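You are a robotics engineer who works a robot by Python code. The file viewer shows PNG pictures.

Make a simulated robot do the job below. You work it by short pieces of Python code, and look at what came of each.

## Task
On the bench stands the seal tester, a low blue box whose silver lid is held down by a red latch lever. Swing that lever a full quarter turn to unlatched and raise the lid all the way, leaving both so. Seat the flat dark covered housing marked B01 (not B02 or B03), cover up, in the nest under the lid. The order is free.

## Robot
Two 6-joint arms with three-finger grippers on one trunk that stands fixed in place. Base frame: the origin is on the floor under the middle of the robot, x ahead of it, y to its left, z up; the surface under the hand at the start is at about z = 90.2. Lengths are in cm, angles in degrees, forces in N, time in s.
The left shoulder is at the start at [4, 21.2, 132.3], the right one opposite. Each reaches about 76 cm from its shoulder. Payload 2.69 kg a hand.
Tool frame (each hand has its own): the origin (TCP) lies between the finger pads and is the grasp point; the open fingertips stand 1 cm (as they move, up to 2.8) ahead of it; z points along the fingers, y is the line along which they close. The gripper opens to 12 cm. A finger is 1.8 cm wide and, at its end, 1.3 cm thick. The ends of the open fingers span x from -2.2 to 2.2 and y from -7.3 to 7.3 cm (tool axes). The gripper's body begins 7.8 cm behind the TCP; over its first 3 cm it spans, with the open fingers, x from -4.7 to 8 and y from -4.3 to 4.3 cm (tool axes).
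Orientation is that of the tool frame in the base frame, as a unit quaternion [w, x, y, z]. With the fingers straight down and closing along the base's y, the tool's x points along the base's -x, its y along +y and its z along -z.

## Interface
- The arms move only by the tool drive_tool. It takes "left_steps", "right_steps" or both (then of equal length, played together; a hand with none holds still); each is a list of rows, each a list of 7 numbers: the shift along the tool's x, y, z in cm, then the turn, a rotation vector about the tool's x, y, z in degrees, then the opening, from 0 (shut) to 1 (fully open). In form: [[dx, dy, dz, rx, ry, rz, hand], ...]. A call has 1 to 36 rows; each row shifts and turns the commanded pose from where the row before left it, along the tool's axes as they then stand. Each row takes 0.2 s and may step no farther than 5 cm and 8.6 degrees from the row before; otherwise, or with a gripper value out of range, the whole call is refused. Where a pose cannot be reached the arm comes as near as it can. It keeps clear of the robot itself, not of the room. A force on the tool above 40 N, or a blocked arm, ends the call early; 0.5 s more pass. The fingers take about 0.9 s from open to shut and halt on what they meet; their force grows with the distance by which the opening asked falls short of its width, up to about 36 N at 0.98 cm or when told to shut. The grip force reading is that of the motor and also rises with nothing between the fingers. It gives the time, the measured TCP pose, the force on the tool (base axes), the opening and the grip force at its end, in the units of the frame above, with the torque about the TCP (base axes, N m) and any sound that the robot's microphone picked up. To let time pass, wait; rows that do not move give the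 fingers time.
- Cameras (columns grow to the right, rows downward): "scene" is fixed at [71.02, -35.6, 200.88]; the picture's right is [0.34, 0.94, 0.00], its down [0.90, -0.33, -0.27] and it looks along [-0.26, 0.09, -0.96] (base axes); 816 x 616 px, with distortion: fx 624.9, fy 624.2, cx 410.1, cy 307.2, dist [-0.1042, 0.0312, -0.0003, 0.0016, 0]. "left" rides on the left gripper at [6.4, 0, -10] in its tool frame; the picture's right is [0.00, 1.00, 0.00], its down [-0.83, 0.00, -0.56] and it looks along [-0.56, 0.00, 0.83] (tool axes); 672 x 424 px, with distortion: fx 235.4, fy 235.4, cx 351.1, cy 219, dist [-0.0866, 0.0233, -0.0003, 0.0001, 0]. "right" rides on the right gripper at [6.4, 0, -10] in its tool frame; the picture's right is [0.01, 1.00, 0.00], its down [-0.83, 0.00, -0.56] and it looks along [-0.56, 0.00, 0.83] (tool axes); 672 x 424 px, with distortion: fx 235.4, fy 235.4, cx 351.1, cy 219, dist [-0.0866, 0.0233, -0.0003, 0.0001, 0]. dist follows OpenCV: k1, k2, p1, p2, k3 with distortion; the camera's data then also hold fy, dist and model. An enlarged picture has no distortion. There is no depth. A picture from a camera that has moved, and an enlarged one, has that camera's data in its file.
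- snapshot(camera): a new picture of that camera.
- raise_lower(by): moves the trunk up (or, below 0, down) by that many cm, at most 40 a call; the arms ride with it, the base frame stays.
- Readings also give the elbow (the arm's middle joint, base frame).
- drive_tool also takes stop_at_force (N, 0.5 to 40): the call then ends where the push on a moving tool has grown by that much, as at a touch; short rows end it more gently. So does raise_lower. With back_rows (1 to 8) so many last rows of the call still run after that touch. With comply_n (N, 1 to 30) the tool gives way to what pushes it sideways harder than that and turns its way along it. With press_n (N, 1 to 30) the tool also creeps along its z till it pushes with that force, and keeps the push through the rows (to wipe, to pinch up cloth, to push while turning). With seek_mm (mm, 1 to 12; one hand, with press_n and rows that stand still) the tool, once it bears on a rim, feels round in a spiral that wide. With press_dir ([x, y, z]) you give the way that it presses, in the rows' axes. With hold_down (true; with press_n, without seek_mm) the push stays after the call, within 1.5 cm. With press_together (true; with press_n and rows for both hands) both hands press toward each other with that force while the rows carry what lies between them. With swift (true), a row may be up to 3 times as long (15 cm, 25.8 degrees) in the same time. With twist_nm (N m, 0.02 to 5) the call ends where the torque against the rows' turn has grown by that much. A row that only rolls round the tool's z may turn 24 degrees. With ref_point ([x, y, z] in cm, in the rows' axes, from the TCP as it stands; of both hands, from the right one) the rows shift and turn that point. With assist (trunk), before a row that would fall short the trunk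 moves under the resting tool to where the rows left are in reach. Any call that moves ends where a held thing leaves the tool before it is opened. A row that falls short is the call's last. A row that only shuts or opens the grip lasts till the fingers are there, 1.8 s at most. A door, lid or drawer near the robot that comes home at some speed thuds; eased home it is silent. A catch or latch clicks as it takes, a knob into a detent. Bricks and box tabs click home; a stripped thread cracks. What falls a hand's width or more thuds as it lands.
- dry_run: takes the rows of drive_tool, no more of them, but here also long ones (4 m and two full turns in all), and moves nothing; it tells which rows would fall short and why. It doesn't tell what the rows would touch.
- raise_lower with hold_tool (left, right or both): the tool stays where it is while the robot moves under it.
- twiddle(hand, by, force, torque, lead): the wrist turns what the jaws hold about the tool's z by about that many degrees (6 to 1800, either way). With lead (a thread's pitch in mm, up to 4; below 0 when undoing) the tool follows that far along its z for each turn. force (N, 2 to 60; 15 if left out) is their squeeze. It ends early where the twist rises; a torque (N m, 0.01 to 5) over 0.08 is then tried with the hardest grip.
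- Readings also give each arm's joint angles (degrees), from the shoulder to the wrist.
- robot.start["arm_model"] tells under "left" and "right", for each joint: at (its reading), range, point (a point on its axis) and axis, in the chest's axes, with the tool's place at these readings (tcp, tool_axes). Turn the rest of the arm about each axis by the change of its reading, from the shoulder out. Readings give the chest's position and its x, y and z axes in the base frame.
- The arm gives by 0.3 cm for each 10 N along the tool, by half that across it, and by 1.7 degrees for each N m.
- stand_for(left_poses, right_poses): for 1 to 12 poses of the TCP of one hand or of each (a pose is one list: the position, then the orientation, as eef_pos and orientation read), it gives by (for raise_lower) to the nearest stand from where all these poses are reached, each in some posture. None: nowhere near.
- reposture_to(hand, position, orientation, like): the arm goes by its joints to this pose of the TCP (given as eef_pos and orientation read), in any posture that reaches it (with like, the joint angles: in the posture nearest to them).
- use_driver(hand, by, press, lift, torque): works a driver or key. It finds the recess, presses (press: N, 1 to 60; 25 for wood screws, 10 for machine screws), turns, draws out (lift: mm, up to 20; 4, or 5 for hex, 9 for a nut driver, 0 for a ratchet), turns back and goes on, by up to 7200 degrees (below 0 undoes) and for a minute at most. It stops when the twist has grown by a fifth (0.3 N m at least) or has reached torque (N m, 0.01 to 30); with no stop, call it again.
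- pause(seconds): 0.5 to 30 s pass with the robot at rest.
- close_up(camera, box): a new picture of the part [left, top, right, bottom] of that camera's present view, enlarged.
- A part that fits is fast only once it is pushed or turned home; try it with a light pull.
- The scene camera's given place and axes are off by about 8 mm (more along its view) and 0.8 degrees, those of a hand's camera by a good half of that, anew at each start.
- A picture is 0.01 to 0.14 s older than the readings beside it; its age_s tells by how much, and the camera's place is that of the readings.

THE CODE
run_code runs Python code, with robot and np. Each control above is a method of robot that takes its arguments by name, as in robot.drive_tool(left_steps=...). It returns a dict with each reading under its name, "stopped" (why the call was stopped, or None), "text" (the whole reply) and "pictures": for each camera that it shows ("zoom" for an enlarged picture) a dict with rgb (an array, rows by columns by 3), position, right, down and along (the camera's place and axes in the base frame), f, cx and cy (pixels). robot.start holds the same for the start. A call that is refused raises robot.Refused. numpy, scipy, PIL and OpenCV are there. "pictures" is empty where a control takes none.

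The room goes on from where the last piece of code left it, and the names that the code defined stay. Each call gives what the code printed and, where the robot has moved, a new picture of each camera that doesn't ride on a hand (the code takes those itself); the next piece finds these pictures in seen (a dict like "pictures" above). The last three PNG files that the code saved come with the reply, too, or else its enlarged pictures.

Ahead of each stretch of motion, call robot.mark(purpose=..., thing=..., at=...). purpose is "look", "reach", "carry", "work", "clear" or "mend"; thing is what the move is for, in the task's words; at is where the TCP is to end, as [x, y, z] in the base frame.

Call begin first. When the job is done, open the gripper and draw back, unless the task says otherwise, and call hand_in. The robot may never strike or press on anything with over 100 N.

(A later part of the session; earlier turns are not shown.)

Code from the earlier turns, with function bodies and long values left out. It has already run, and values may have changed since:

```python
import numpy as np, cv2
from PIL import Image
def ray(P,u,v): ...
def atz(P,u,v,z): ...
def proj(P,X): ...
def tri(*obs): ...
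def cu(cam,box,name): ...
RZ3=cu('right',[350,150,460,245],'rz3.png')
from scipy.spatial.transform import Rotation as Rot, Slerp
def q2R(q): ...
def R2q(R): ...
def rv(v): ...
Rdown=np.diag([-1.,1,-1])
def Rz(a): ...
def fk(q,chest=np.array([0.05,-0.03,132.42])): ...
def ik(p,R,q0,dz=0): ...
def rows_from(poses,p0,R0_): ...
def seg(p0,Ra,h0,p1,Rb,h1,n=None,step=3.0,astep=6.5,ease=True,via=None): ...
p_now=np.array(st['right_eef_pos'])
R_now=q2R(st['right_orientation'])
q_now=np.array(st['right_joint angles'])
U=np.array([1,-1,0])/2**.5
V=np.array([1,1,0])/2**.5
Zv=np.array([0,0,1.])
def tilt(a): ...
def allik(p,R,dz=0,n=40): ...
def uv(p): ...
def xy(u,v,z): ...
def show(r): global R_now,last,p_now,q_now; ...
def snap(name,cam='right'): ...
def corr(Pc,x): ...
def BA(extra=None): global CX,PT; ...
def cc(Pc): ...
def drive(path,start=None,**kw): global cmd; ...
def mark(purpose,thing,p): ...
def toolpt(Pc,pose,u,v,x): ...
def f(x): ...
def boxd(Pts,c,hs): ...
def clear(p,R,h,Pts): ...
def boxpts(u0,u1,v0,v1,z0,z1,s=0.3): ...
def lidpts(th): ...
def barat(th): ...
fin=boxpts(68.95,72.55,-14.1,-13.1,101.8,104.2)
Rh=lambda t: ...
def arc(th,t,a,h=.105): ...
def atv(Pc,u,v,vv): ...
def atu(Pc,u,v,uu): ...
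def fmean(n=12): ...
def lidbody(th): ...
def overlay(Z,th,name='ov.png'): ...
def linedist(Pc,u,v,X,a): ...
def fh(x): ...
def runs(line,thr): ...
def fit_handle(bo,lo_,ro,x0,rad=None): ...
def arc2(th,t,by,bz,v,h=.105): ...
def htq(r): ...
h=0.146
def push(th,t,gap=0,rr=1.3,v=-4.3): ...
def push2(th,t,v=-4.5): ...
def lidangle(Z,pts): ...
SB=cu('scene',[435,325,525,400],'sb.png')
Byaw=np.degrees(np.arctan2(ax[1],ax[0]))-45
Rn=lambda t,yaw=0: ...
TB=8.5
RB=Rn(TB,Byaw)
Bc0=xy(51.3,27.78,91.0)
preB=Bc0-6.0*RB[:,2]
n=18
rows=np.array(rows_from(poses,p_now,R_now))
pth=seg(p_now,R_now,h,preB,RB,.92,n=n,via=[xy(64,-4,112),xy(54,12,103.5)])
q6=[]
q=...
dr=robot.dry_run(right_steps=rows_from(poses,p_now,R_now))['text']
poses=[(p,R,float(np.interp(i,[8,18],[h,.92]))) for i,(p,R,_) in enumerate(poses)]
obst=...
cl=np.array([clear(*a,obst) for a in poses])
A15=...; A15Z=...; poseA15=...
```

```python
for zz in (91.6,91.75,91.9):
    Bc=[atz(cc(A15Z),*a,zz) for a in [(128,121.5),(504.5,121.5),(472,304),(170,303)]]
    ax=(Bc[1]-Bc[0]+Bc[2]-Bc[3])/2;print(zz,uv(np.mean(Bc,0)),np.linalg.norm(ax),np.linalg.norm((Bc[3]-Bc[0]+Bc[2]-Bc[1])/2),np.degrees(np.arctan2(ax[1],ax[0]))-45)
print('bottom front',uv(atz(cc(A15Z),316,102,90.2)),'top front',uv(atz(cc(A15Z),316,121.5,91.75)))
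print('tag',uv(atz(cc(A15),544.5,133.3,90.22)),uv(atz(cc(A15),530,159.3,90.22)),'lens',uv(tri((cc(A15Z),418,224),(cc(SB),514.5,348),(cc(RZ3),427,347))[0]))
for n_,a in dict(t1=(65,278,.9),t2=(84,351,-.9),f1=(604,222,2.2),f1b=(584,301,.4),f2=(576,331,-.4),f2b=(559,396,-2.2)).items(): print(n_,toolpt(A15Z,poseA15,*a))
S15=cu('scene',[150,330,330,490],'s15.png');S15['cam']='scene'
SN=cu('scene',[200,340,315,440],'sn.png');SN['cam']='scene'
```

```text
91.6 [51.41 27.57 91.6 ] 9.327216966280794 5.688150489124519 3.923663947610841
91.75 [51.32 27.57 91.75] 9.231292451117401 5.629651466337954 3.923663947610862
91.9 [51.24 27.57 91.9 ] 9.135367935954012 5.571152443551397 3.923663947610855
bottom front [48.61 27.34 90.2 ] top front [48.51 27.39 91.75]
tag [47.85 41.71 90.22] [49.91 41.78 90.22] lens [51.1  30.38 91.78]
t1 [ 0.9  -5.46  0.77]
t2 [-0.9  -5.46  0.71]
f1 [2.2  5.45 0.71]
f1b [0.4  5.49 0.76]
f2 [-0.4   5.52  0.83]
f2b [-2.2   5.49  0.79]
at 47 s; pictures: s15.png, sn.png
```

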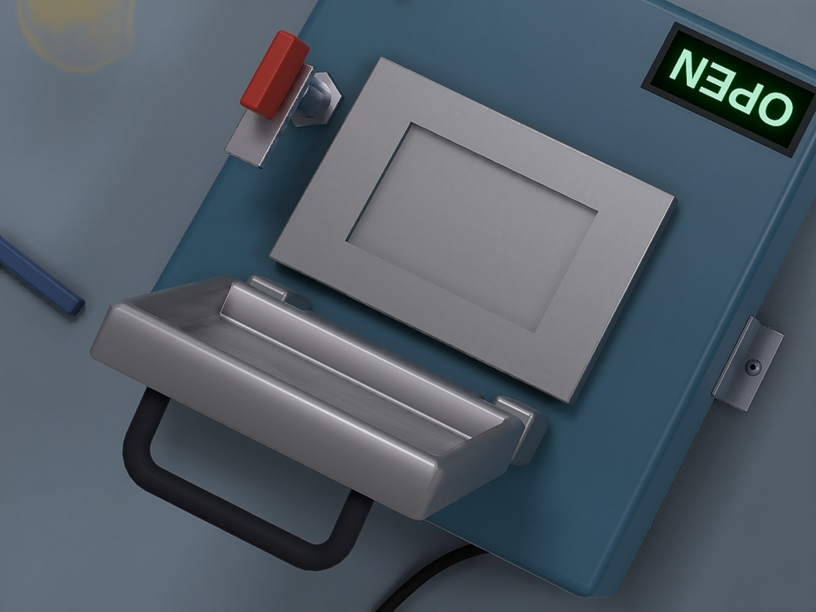

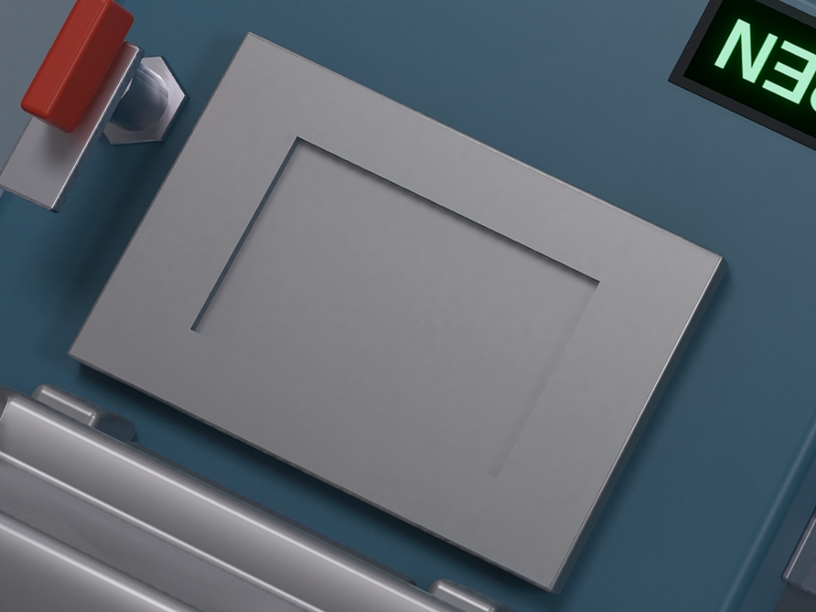

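```python
Byaw=3.95;RB=Rn(TB,Byaw)
gB=xy(51.32,27.6,91.2)-1.21*RB[:,2]
mark('reach','housing B01',gB)
r=drive(seg(p_now,R_now,.92,gB,RB,.87,n=5),stop_at_force=8)
A16=snap('a16.png');A16['cam']='right';poseA16=(p_now.copy(),R_now.copy())
A16Z=cu('right',[200,120,500,300],'a16z.png');A16Z['cam']='right'
L16=cu('left',[0,100,130,230],'l16.png');L16['cam']='left'
```

```text
stopped: None | t 49.0 | uvz [51.22 27.71 92.26] | z-axis [ 0.15  0.01 -0.99] y-axis [-0.07  1.    0.  ] | F [ 0.28 -0.14 -0.8 ] M [ 0.01 -0.01  0.01] | open 10.48 0.1 | q [ 56.7  -7.3   0.   28.7 -10.1 -79.7  48.1] chest 132.32
["right joints allow a turn about the tool's z of: [120.0, -220.0]"]
err [ 0.07  0.12 -0.14] [ 0.22 -0.03  0.09]
at 49 s; pictures: scene, a16.png, a16z.png, l16.png
```

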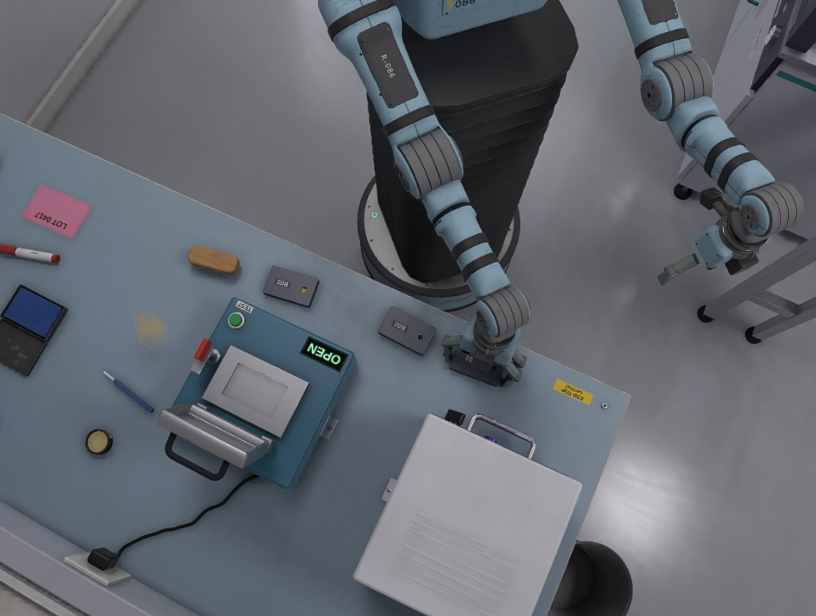

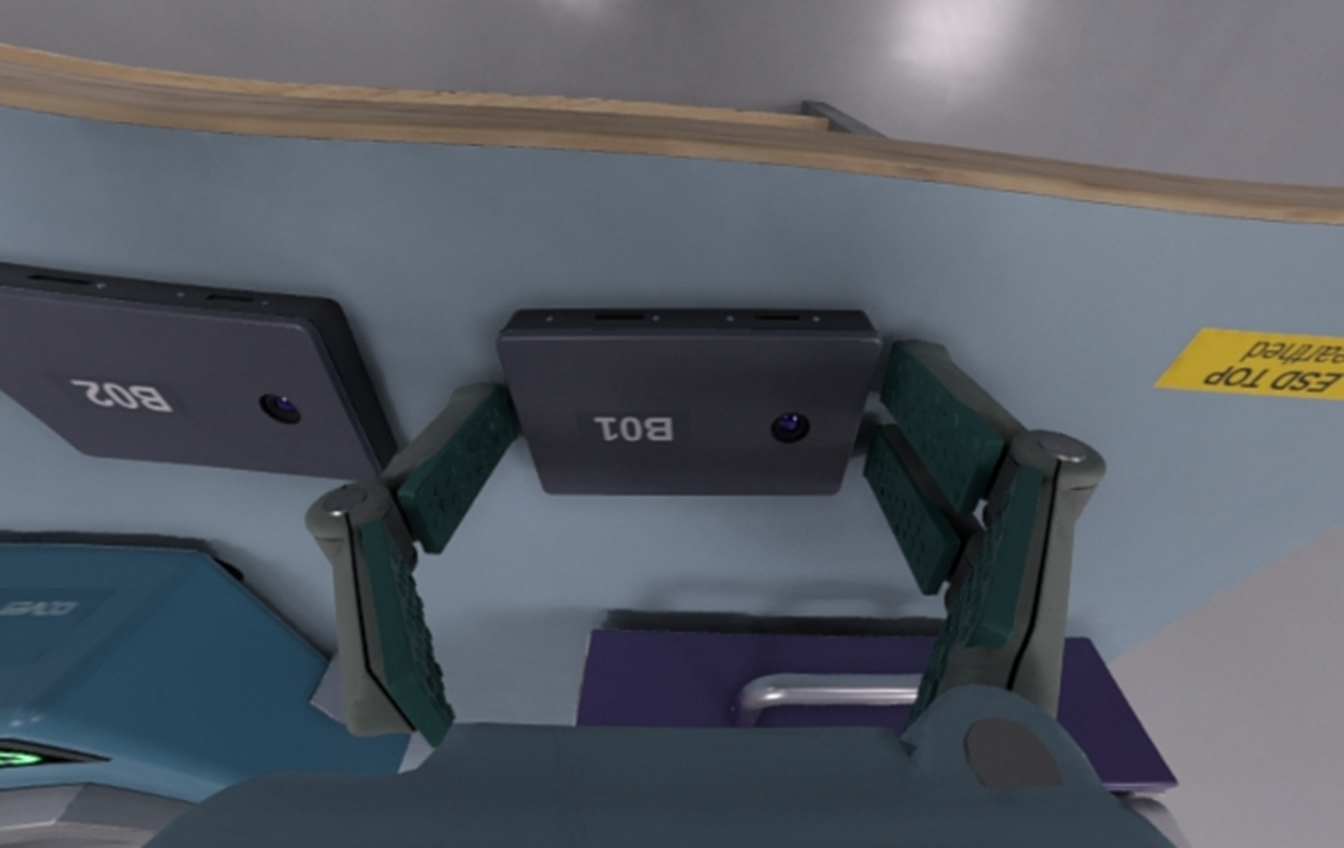

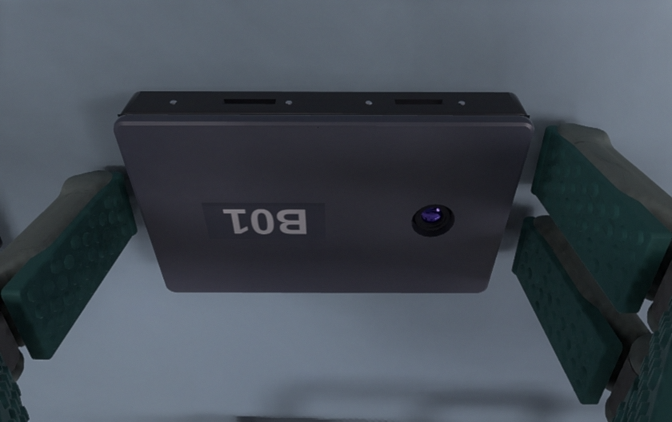

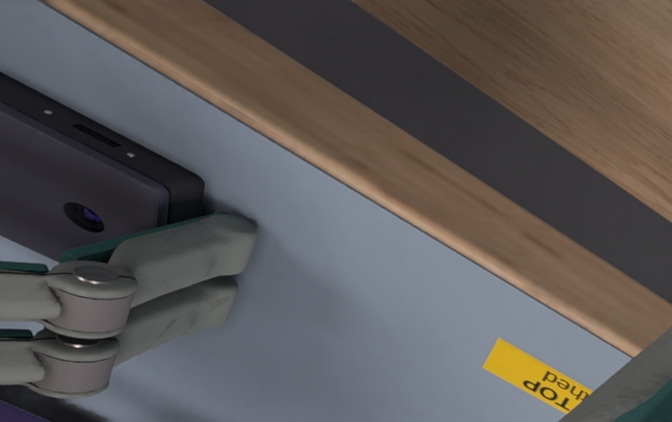

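```python
L17=cu('left',[30,135,95,185],'l17.png');L17['cam']='left'
print('housing bottom corner',uv(atv(L16,204,182,32.05)),uv(atu(L16,204,182,48.3)))
print('finger tip back corner',uv(atv(L16,257,224,34.1)),uv(atu(L16,257,224,48.8)),uv(tri((cc(L16),257,224),(cc(A16Z),603,131))[0]))
print('pad tip corner',uv(tri((cc(L16),219,211),(cc(A16Z),546,127))[0]), 'housing corner',uv(tri((cc(L16),204,180),(cc(A16Z),515,93))[0]))
for n_,a in dict(f1=(546,127,2.2),f1b=(531,192,.4),f2=(524,219,-.4),f2b=(512,270,-2.2)).items():
    t_=toolpt(A16Z,poseA16,*a);print(n_,t_,uv(p_now+R_now@t_))
```

```text
housing bottom corner [48.42 32.05 89.95] [48.3  32.12 90.06]
finger tip back corner [48.25 34.1  90.55] [48.8  33.8  90.08] [48.59 34.14 90.64]
pad tip corner [48.92 32.96 90.43] housing corner [48.32 32.1  90.04]
f1 [2.2  5.3  1.19] [48.84 32.86 90.78]
f1b [0.4  5.32 1.18] [50.62 33.   91.05]
f2 [-0.4   5.28  1.12] [51.4  33.02 91.23]
f2b [-2.2   5.32  1.19] [53.19 33.19 91.42]
at 49 s; pictures: l17.png
```

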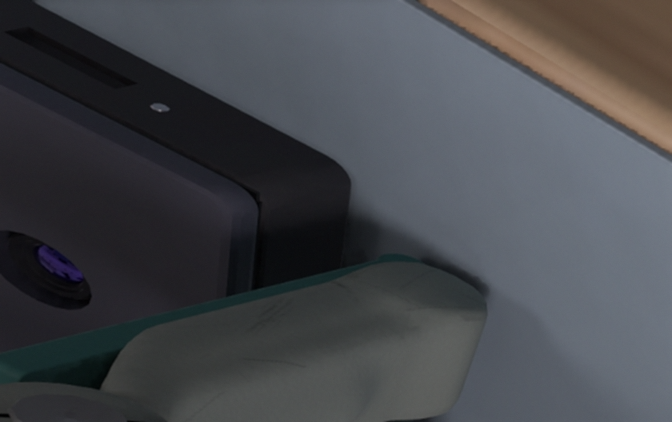

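```python
hg=0.705
mark('reach','housing B01',p_now+0.2*Zv)
r=drive([(p_now+0.2*Zv,R_now.copy(),.8),(p_now+0.2*Zv,R_now.copy(),hg)])
A17=snap('a17.png');A17['cam']='right';poseA17=(p_now.copy(),R_now.copy())
A17Z=cu('right',[200,120,500,300],'a17z.png');A17Z['cam']='right'
L18=cu('left',[30,135,95,185],'l18.png');L18['cam']='left'
```

```text
stopped: None | t 49.6 | uvz [51.28 27.76 92.56] | z-axis [ 0.15  0.02 -0.99] y-axis [-0.07  1.    0.01] | F [ 0.14 -0.14  0.7 ] M [ 0.06 -0.01  0.03] | open 9.21 24.4 | q [ 56.5  -7.3   0.   29.9 -10.  -80.6  47.9] chest 132.32
["right joints allow a turn about the tool's z of: [120.0, -220.0]"]
err [0.06 0.05 0.1 ] [ 0.06 -0.14  0.16]
at 50 s; pictures: scene, a17.png, a17z.png, l18.png
```

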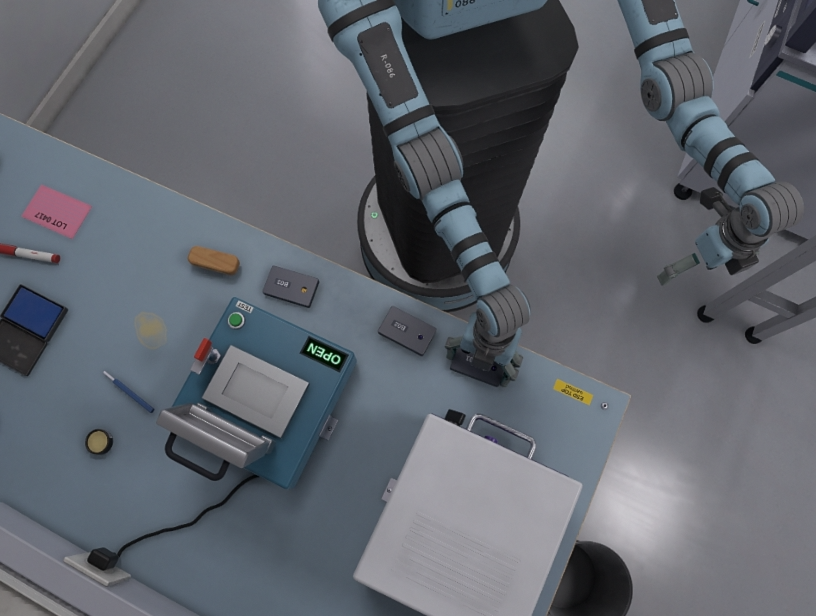

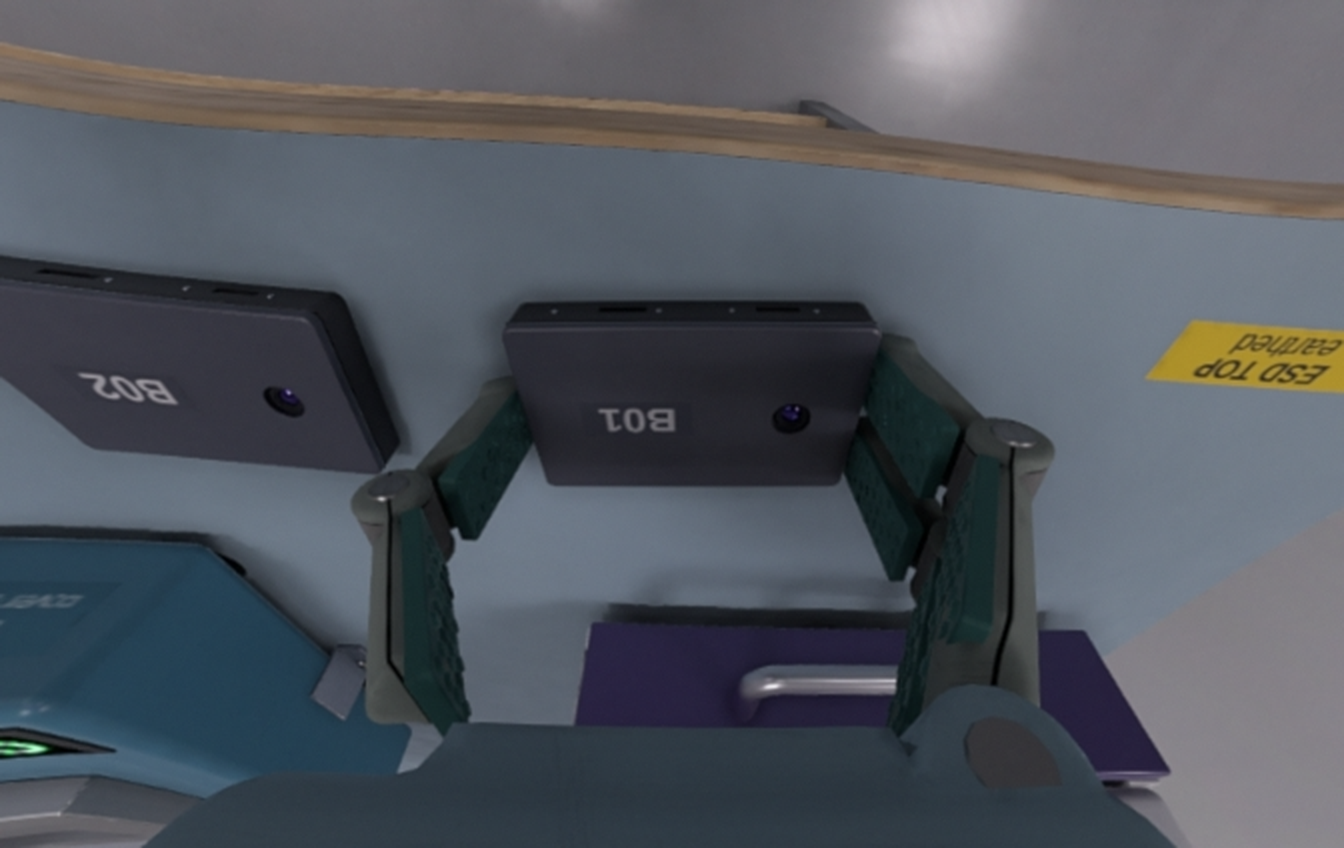

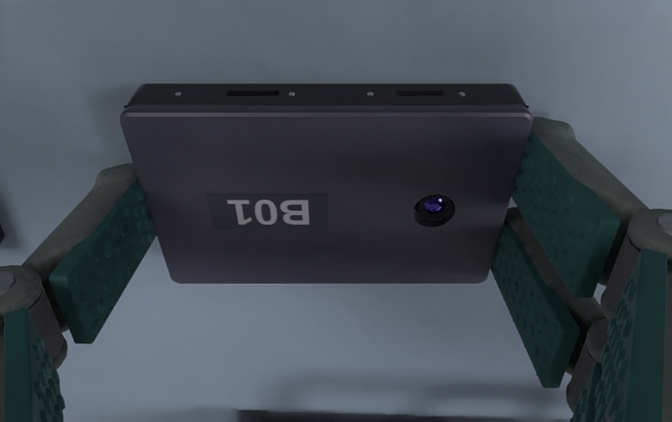

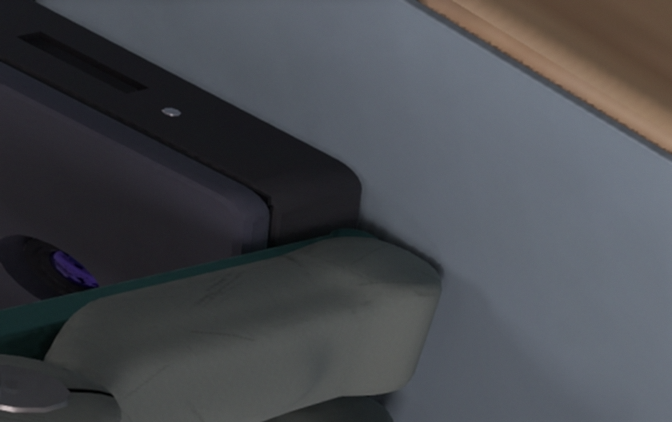

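```python
Bc=[atz(cc(A17Z),*a,91.75) for a in [(118,111),(537,111),(486,283.5),(172,283)]]
ax=(Bc[1]-Bc[0]+Bc[2]-Bc[3])/2;yawH=np.degrees(np.arctan2(ax[1],ax[0]))-45;Hc=np.mean(Bc,0);print(uv(Hc),np.linalg.norm(ax),yawH)
Hb=Hc.copy();Hb[2]=90.2
HbT=(Hb-p_now)@R_now;RHT=R_now.T@Rz(yawH);print('bottom centre in tool',HbT)
RN=Rz(-yawH)@R_now
NC=xy(72.75,-4.02,98.4)
hov=NC+0.9*Zv-RN@HbT
n=20
pth=seg(p_now,R_now,hg,hov,RN,hg,n=n,via=[p_now+9*Zv,xy(52,12,107),xy(66,-4,103.5)])
poses=[]
for i,(p,R,hh) in enumerate(pth):
    ex=np.interp(i+1,[0,4,9,12,17,n],[0,1,13,13,2,0]);poses.append((p,tilt(ex)@R,hh))
poses=[(p_now+0.4*Zv,R_now.copy(),hg)]+poses
hp=boxpts(-2.8,2.8,-4.6,4.6,0,1.55,0.8)
obst2=np.vstack([lidpts(107),boxpts(59,85,-16.5,8.5,90,97.5,1),boxpts(67.8,77.8,-11.5,3.5,97.5,98.4,.5),boxpts(64,90,23,49,91,108,1.5),boxpts(61.5,65,25,30,99,105,1),boxpts(59.8,65,29,43,93.5,96.5,1),boxpts(48.3,54.5,8.8,18.5,90.2,91.8,.5),fin])
from scipy.spatial import cKDTree
kd=cKDTree(obst2);q=q_now;cl=[]
for p,R,hh in poses:
    q,e=ik(p,R,q);c1=clear(p-0.8*R[:,2],R,.77,obst2);c2=kd.query(p+R@HbT+hp@(R@RHT).T)[0].min();cl.append(min(c1,c2));print(uv(p),round(q[5]),round(q[3]),round(e,2),round(c1,1),round(c2,1))
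dr=robot.dry_run(right_steps=rows_from(poses+[(hov-1.6*Zv,RN,hg)],p_now,R_now))['text'];print(dr)
```

```text
[51.36 27.77 91.75] 9.309601902895356 4.021334571320999
bottom centre in tool [ 0.27 -0.01  2.35]
[51.28 27.76 92.96] -81 30 0.0 3.2 4.5
[51.28 27.68 93.57] -84 34 0.0 3.2 4.4
[51.31 27.39 94.77] -88 40 0.0 3.1 4.2
[51.38 26.78 96.09] -93 47 0.0 3.4 4.0
[51.54 25.79 97.47] -98 54 0.0 4.1 4.1
[51.82 24.38 98.84] -102 64 0.0 5.3 4.7
[ 52.28  22.54 100.13] -106 72 0.0 6.0 5.2
[ 52.96  20.29 101.28] -109 80 0.0 6.2 5.6
[ 53.9   17.71 102.25] -111 88 0.0 5.4 5.2
[ 55.1   14.88 103.01] -113 94 0.0 4.9 4.3
[ 56.57  11.92 103.53] -115 97 0.0 4.9 4.1
[ 58.26   8.97 103.82] -115 98 0.0 4.6 4.0
[ 60.14   6.13 103.9 ] -113 97 0.0 4.6 3.6
[ 62.12   3.53 103.8 ] -111 93 0.0 4.1 3.5
[ 64.13   1.27 103.56] -108 87 0.0 3.9 3.3
[ 66.07  -0.59 103.24] -106 79 0.0 3.5 2.6
[ 67.87  -2.02 102.87] -103 69 0.0 2.7 2.1
[ 69.46  -3.03 102.5 ] -100 59 0.0 2.2 1.7
[ 70.8   -3.64 102.16] -96 50 0.0 1.9 1.3
[ 71.87  -3.95 101.88] -92 40 0.0 1.6 1.1
[ 72.67  -4.03 101.66] -87 28 0.0 1.4 0.9
every row is in reach
at 50 s; pictures: scene
```

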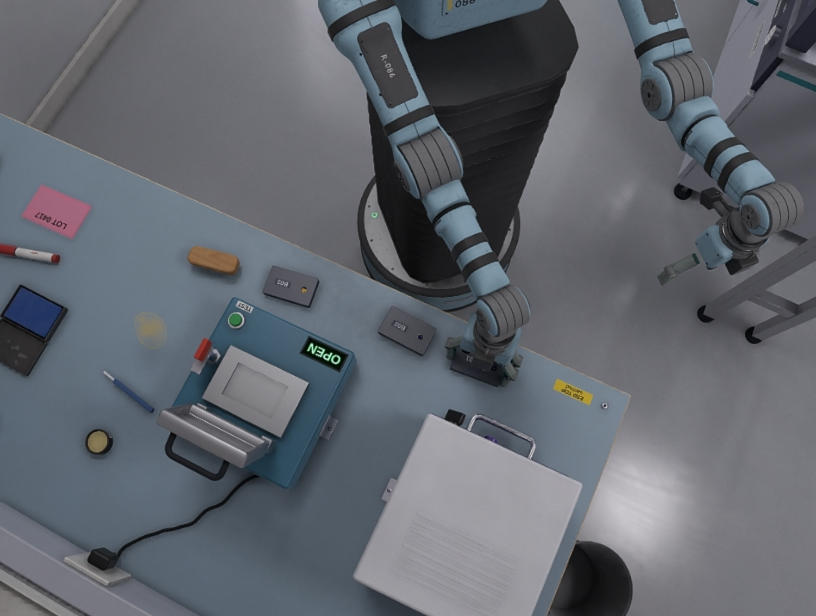

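```python
w=lambda i:np.interp(i,[5,9,12,16],[0,1,1,0])
poses=[(p-0.5*w(i)*Zv,tilt(2*w(i))@R,hh) for i,(p,R,hh) in enumerate(poses)]
mark('carry','housing B01',hov)
r=drive(poses)
A19=snap('a19.png');A19['cam']='right';poseA19=(p_now.copy(),R_now.copy())
A19Z=cu('right',[200,90,500,270],'a19z.png');A19Z['cam']='right'
Image.fromarray(A19Z['rgb']).resize((1344,844),Image.BICUBIC).save('a19z.png')
S19=cu('scene',[200,340,315,440],'s19.png');S19['cam']='scene'
```

```text
stopped: None | t 54.3 | uvz [ 72.52  -4.41 101.65] | z-axis [ 0.15  0.01 -0.99] y-axis [0.   1.   0.01] | F [ 0.71  0.14 -1.  ] M [0.01 0.03 0.  ] | open 9.21 21.5 | q [ 60.1  37.4   0.   32.2  16.1 -88.9  13.9] chest 132.32
["right joints allow a turn about the tool's z of: [150.0, -180.0]"]
err [-0.15 -0.39 -0.01] [ 0.06 -0.02 -0.2 ]
at 54 s; pictures: scene, a19.png, a19z.png, s19.png
```

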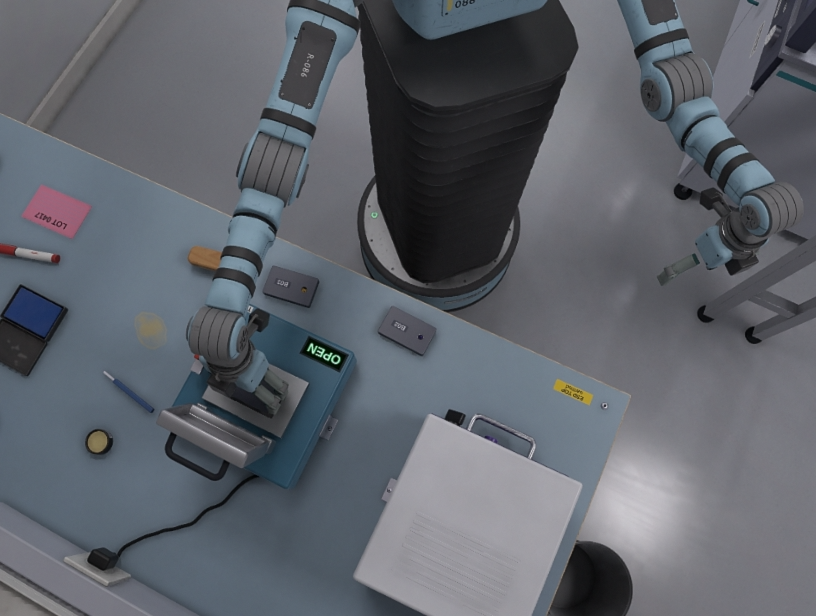

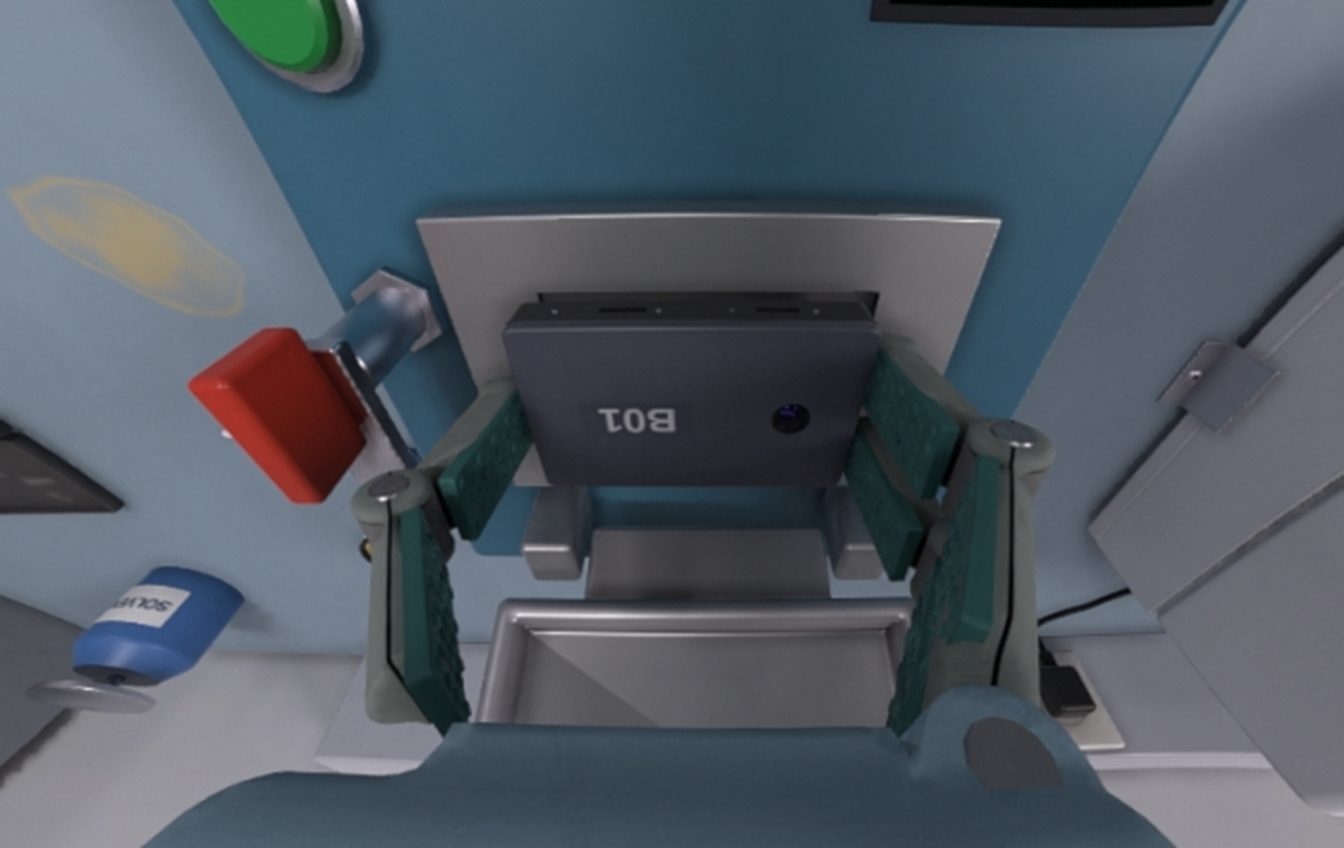

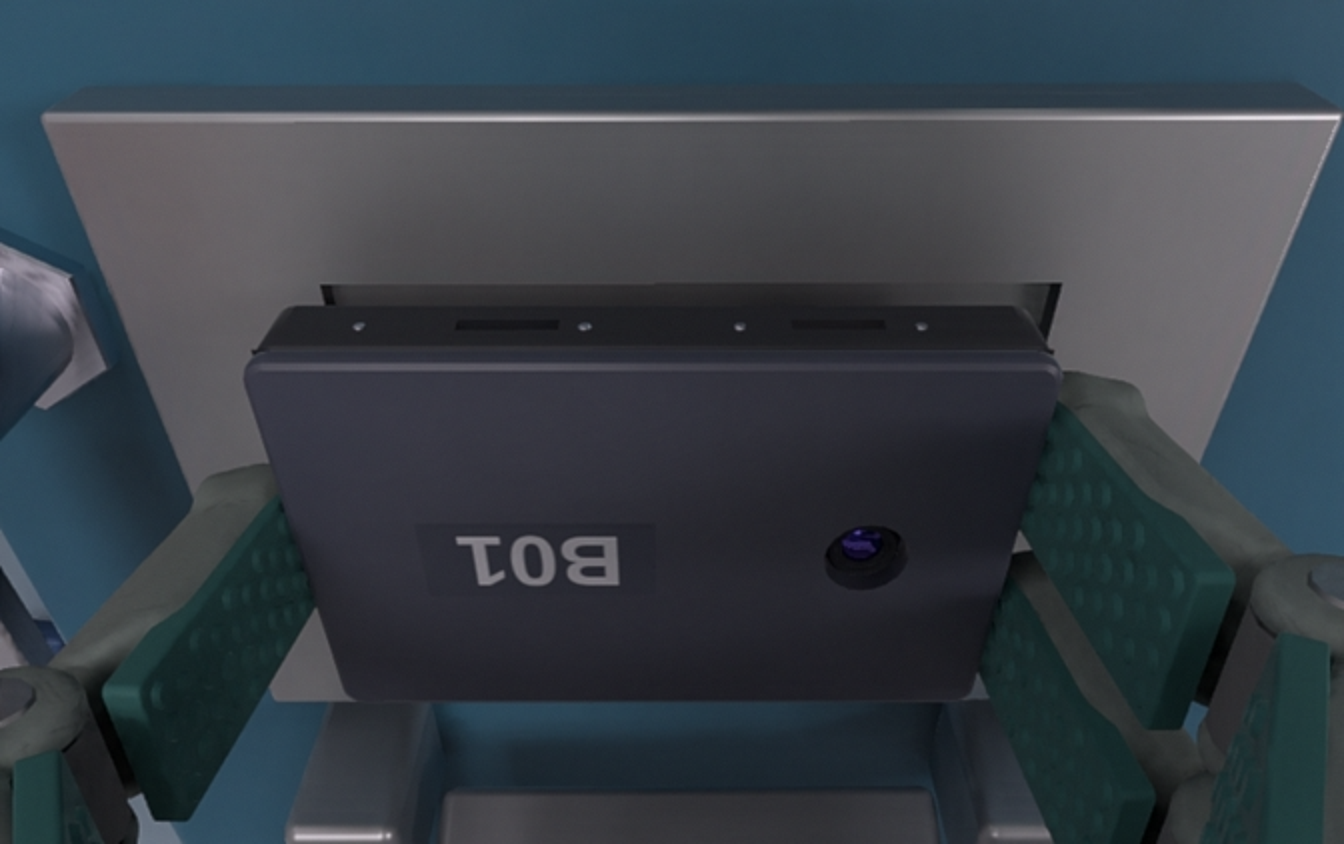

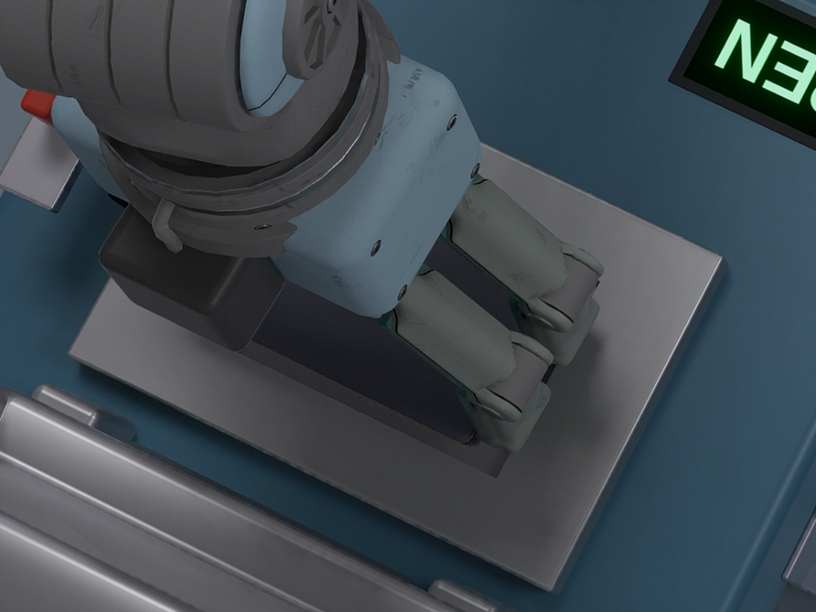

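```python
Q=cc(A19Z)
for zz in (98.2,98.4,98.6):
    a,b=uv(atz(Q,160,142,zz)),uv(atz(Q,530.5,141.2,zz));c,d=uv(atz(Q,20.5,57.5,zz)),uv(atz(Q,671,56.5,zz));e_=uv(atz(Q,136,350.5,zz))
    print(zz,a,b,b[1]-a[1],(a[1]+b[1])/2,'plate',d[1]-c[1],c[0],e_[0],(c[0]+e_[0])/2)
print('scene nest',[uv(atz(cc(SN),*a,98.4)) for a in [(297,137),(600,281),(498,477),(190,329)]])
Hb_now=p_now+R_now@HbT;print('housing bottom centre',uv(Hb_now))
print('housing front bottom',uv(atz(Q,327,152.7,Hb_now[2])),[uv(atz(Q,*a,Hb_now[2]+1.55)) for a in [(120,179),(534,179),(486,350.3),(173,349.8)]])
print('nest depth',uv(atv(Q,166.5,142,-8.78)),uv(atv(Q,160,142,-8.78)),uv(atv(Q,524.5,141.5,0.74)),uv(atv(Q,530.5,141.5,0.74)))
print('housing axes',np.degrees(Rot.from_matrix(R_now@RHT).as_rotvec()))
```

```text
98.2 [69.99 -8.78 98.2 ] [69.98  0.99 98.2 ] 9.777031217399973 -3.896201250159336 plate 15.34990787398894 67.90137010036658 78.10750730475627 73.00443870256143
98.4 [69.9  -8.71 98.4 ] [69.89  0.91 98.4 ] 9.621697659855771 -3.8997514655881824 plate 15.106034683341965 67.84404160190279 77.88802778462849 72.86603469326565
98.6 [69.81 -8.64 98.6 ] [69.8   0.83 98.6 ] 9.46636410231158 -3.9033016810170267 plate 14.862161492695002 67.786713103439 77.66854826450071 72.72763068396986
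scene nest [array([69.9, -8.8, 98.4]), array([69.88,  0.74, 98.4 ]), array([75.76,  0.76, 98.4 ]), array([75.81, -8.82, 98.4 ])]
housing bottom centre [72.6  -4.4  99.29]
housing front bottom [69.77 -4.36 99.29] [array([ 69.64,  -8.89, 100.84]), array([ 69.66,   0.22, 100.84]), array([ 75.23,   0.27, 100.84]), array([ 75.18,  -8.94, 100.84])]
nest depth [70.05 -8.78 97.14] [69.83 -8.78 97.64] [69.05  0.74 99.42] [68.89  0.74 99.79]
housing axes [ 0.06 -0.02 -0.2 ]
at 54 s; pictures: none, as the robot has not moved
```

```python
d=0.27*U+0.42*V-0.5*Zv
mark('carry','housing B01',p_now+d)
r=drive([(p_now+d*s_,Rz(0.2*s_)@R_now,hg) for s_ in (0.4,0.8,1,1)])
A20Z=cu('right',[200,90,500,270],'a20z.png');A20Z['cam']='right'
Image.fromarray(A20Z['rgb']).resize((1344,844),Image.BICUBIC).save('a20z.png')
S20=cu('scene',[200,340,315,440],'s20.png');S20['cam']='scene'
```

```text
stopped: None | t 55.1 | uvz [ 72.76  -3.87 101.24] | z-axis [ 0.15  0.01 -0.99] y-axis [0.   1.   0.01] | F [0.28 0.   0.1 ] M [0.05 0.02 0.  ] | open 9.21 22.0 | q [ 62.6  36.3   0.   27.   14.2 -85.9  13.1] chest 132.32
["right joints allow a turn about the tool's z of: [160.0, -180.0]"]
err [-0.03  0.12  0.09] [-0.15 -0.06 -0.21]
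at 55 s; pictures: scene, a20z.png, s20.png
```

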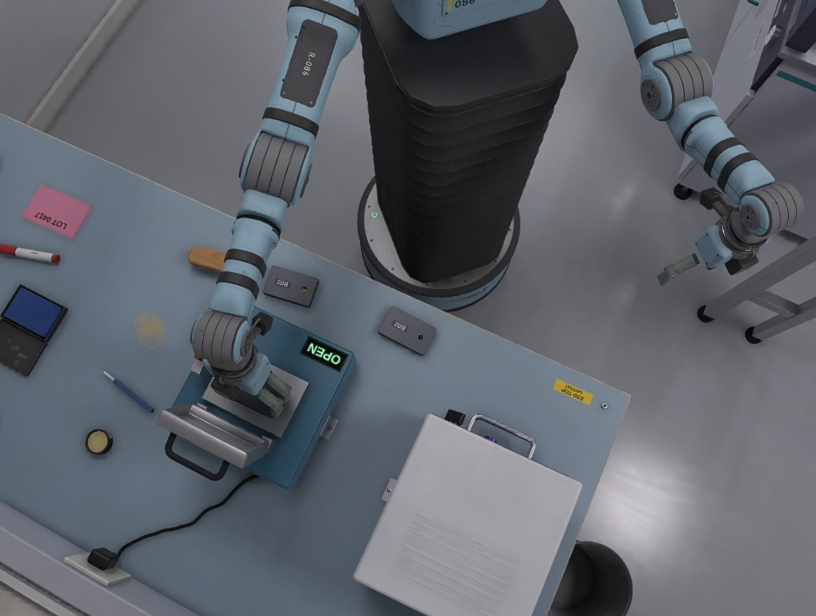

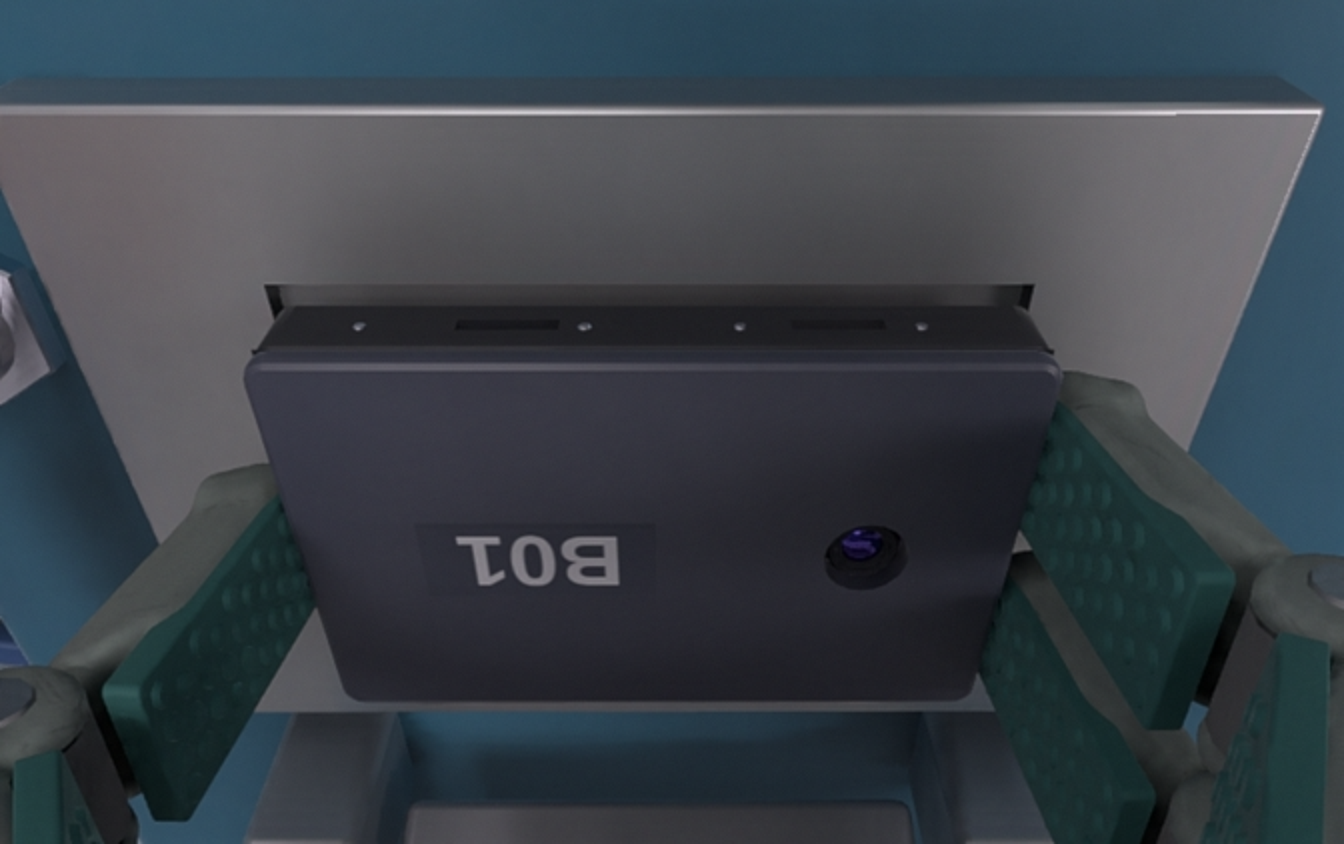

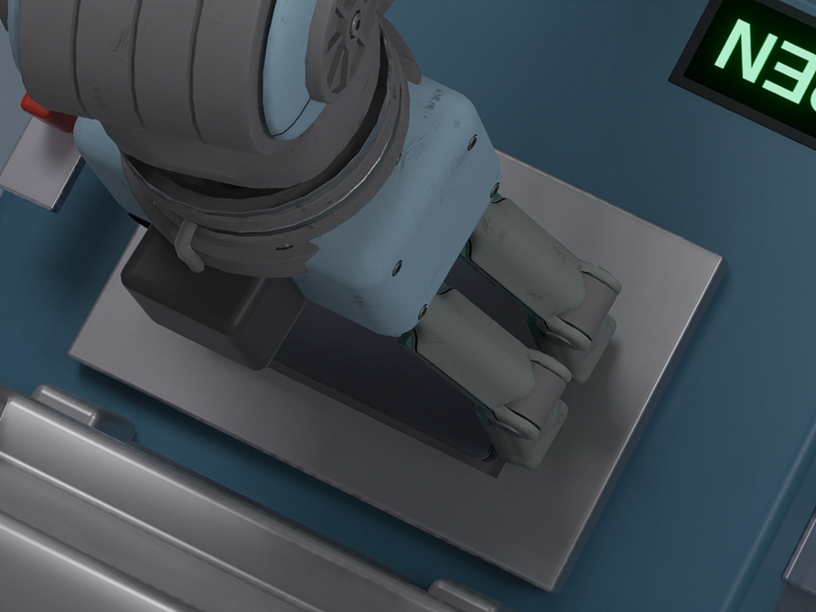

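```python
Q=cc(A20Z);Hb_now=p_now+R_now@HbT
a,b=uv(atz(Q,132,142.3,98.5)),uv(atz(Q,517,142,98.5));hb=uv(atz(Q,327,152.7,Hb_now[2]));print(a,b,hb)
print('scene: back bottom edge',uv(atz(cc(S20),400,420,Hb_now[2])))
du=float(np.clip((a[0]+0.2)-hb[0],-0.12,0.12));dv=float(np.clip((a[1]+b[1])/2-hb[1],-.1,.1));print(du,dv)
p0=p_now.copy()
path=[(p0+(du*U+dv*V)*min(1,k/0.25)-k*Zv,R_now.copy(),hg) for k in (0.2,0.4,0.55,0.7,0.85,1.0,1.15,1.3)]
mark('carry','housing B01',p0-0.9*Zv)
r=drive(path,stop_at_force=5)
print('housing bottom',uv(p_now+R_now@HbT))
A21Z=cu('right',[200,90,500,270],'a21z.png');A21Z['cam']='right'
Image.fromarray(A21Z['rgb']).resize((1344,844),Image.BICUBIC).save('a21z.png')
S21=cu('scene',[200,340,315,440],'s21.png');S21['cam']='scene'
```

```text
[69.91 -8.92 98.5 ] [69.91  0.76 98.5 ] [70.01 -4.01 98.88]
scene: back bottom edge [75.54 -2.26 98.88]
0.10306917240829705 -0.06479735801210751
stopped: stopped in row 6 (right hand): the force on the tool changed by as much as was asked; the commanded pose now lies on the row's line, as far along as the tool got | t 56.9 | uvz [ 72.79  -3.89 100.56] | z-axis [ 0.15  0.01 -0.99] y-axis [0.   1.   0.01] | F [ 1.48 -0.49  0.3 ] M [ 0.11  0.01 -0.03] | open 9.21 21.3 | q [ 64.2  36.2   0.   23.   13.7 -83.   12.4] chest 132.32
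["right joints allow a turn about the tool's z of: [160.0, -180.0]", "stopped in row 6 (right hand): the force on the tool changed by as much as was asked; the commanded pose now lies on the row's line, as far along as the tool got"]
err [-0.07  0.05  0.62] [ 0.29 -0.25 -0.23]
housing bottom [72.87 -3.87 98.2 ]
at 57 s; pictures: scene, a21z.png, s21.png
```

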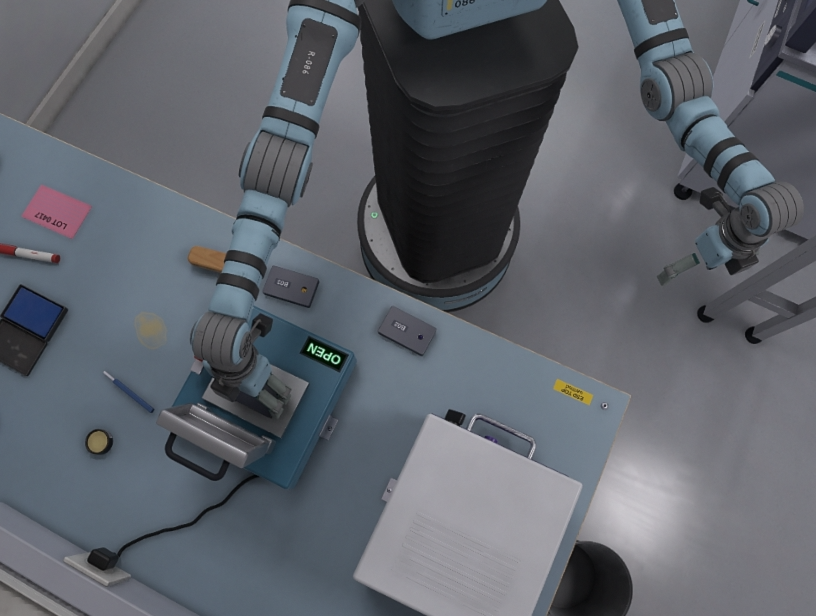

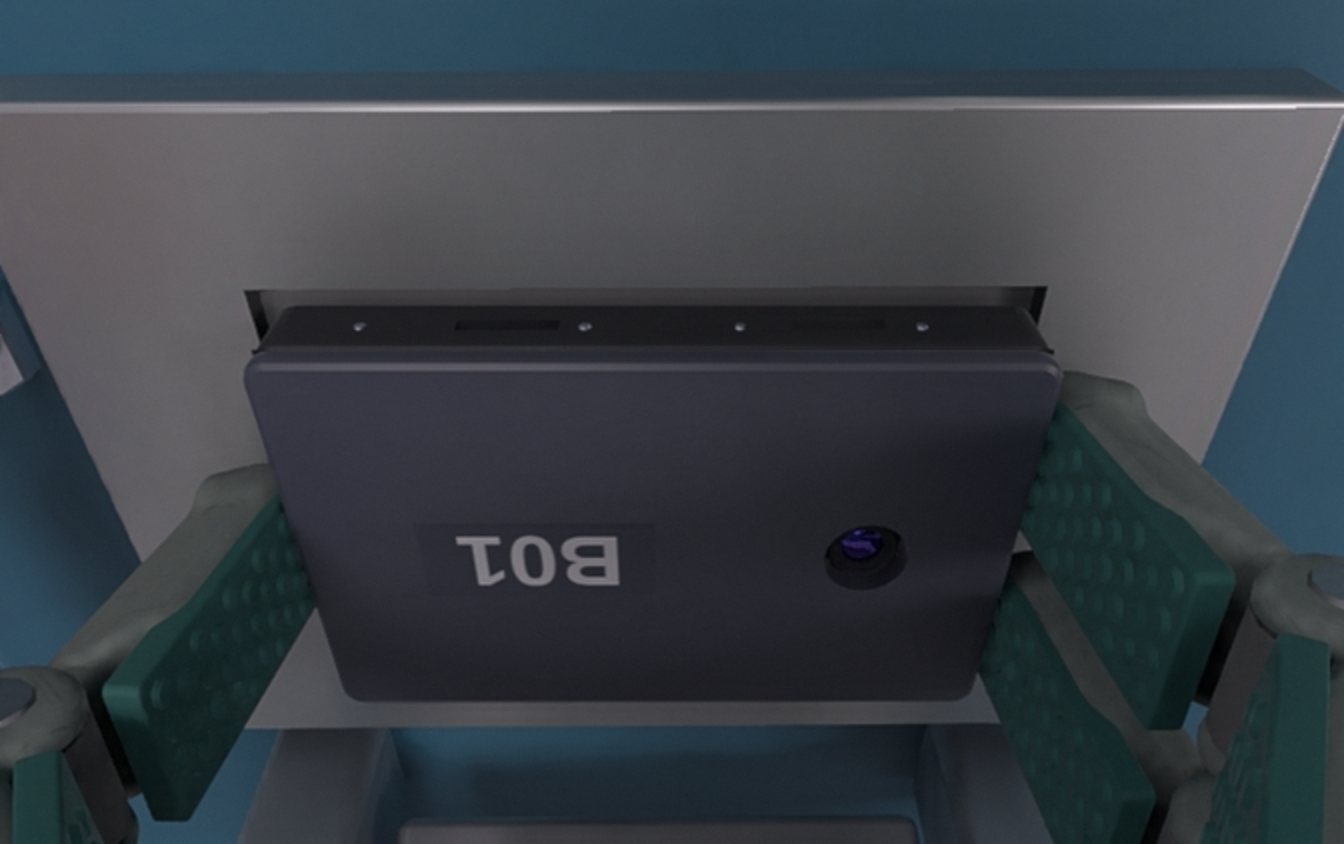

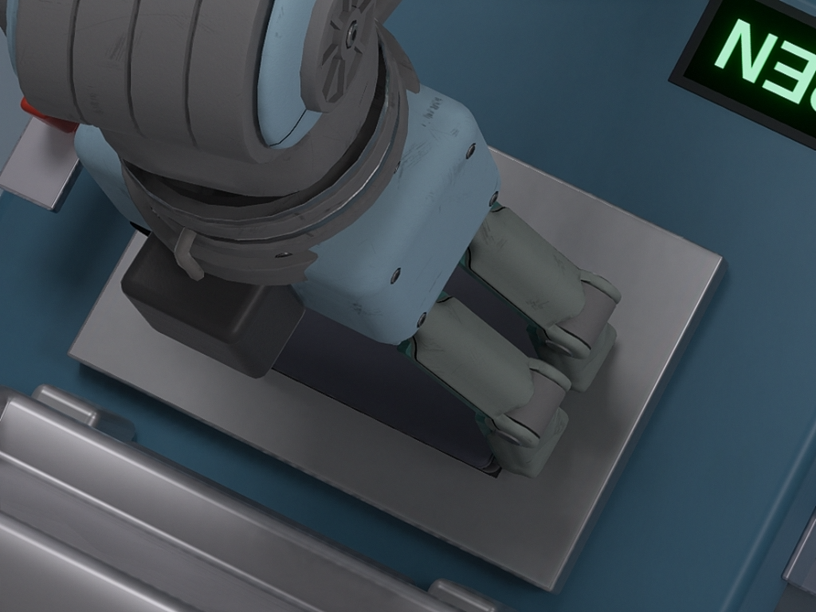

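```python
Q=cc(A21Z);Hb_now=p_now+R_now@HbT
for zz in (98.3,98.45,98.6):
    a,b=uv(atz(Q,122,145.5,zz)),uv(atz(Q,524,143,zz));print(zz,a,b,b[1]-a[1])
print('housing front bottom',uv(atz(Q,327,153.2,Hb_now[2])),[uv(atz(Q,*a,Hb_now[2]+1.5)) for a in [(120,179),(534,179),(486,350.3),(173,349.8)]])
S22=cu('scene',[236,390,288,429],'s22.png');S22['cam']='scene'
Image.fromarray(np.clip(S22['rgb'].astype(float)*2,0,255).astype(np.uint8)).save('s22.png')
Z=cu('right',[405,135,465,175],'c1.png');Image.fromarray(np.clip(Z['rgb'].astype(float)*2.2,0,255).astype(np.uint8)).save('c1.png')
Z=cu('right',[235,135,295,175],'c2.png');Image.fromarray(np.clip(Z['rgb'].astype(float)*2.2,0,255).astype(np.uint8)).save('c2.png')
```

```text
98.3 [69.93 -8.76 98.3 ] [69.91  0.98 98.3 ] 9.739734396355507
98.45 [69.86 -8.69 98.45] [69.84  0.92 98.45] 9.612560567414873
98.6 [69.79 -8.63 98.6 ] [69.77  0.86 98.6 ] 9.485386738474254
housing front bottom [70.2  -3.81 98.2 ] [array([70.06, -8.41, 99.7 ]), array([70.11,  0.86, 99.7 ]), array([75.84,  0.91, 99.7 ]), array([75.72, -8.49, 99.7 ])]
at 57 s; pictures: s22.png, c1.png, c2.png
```

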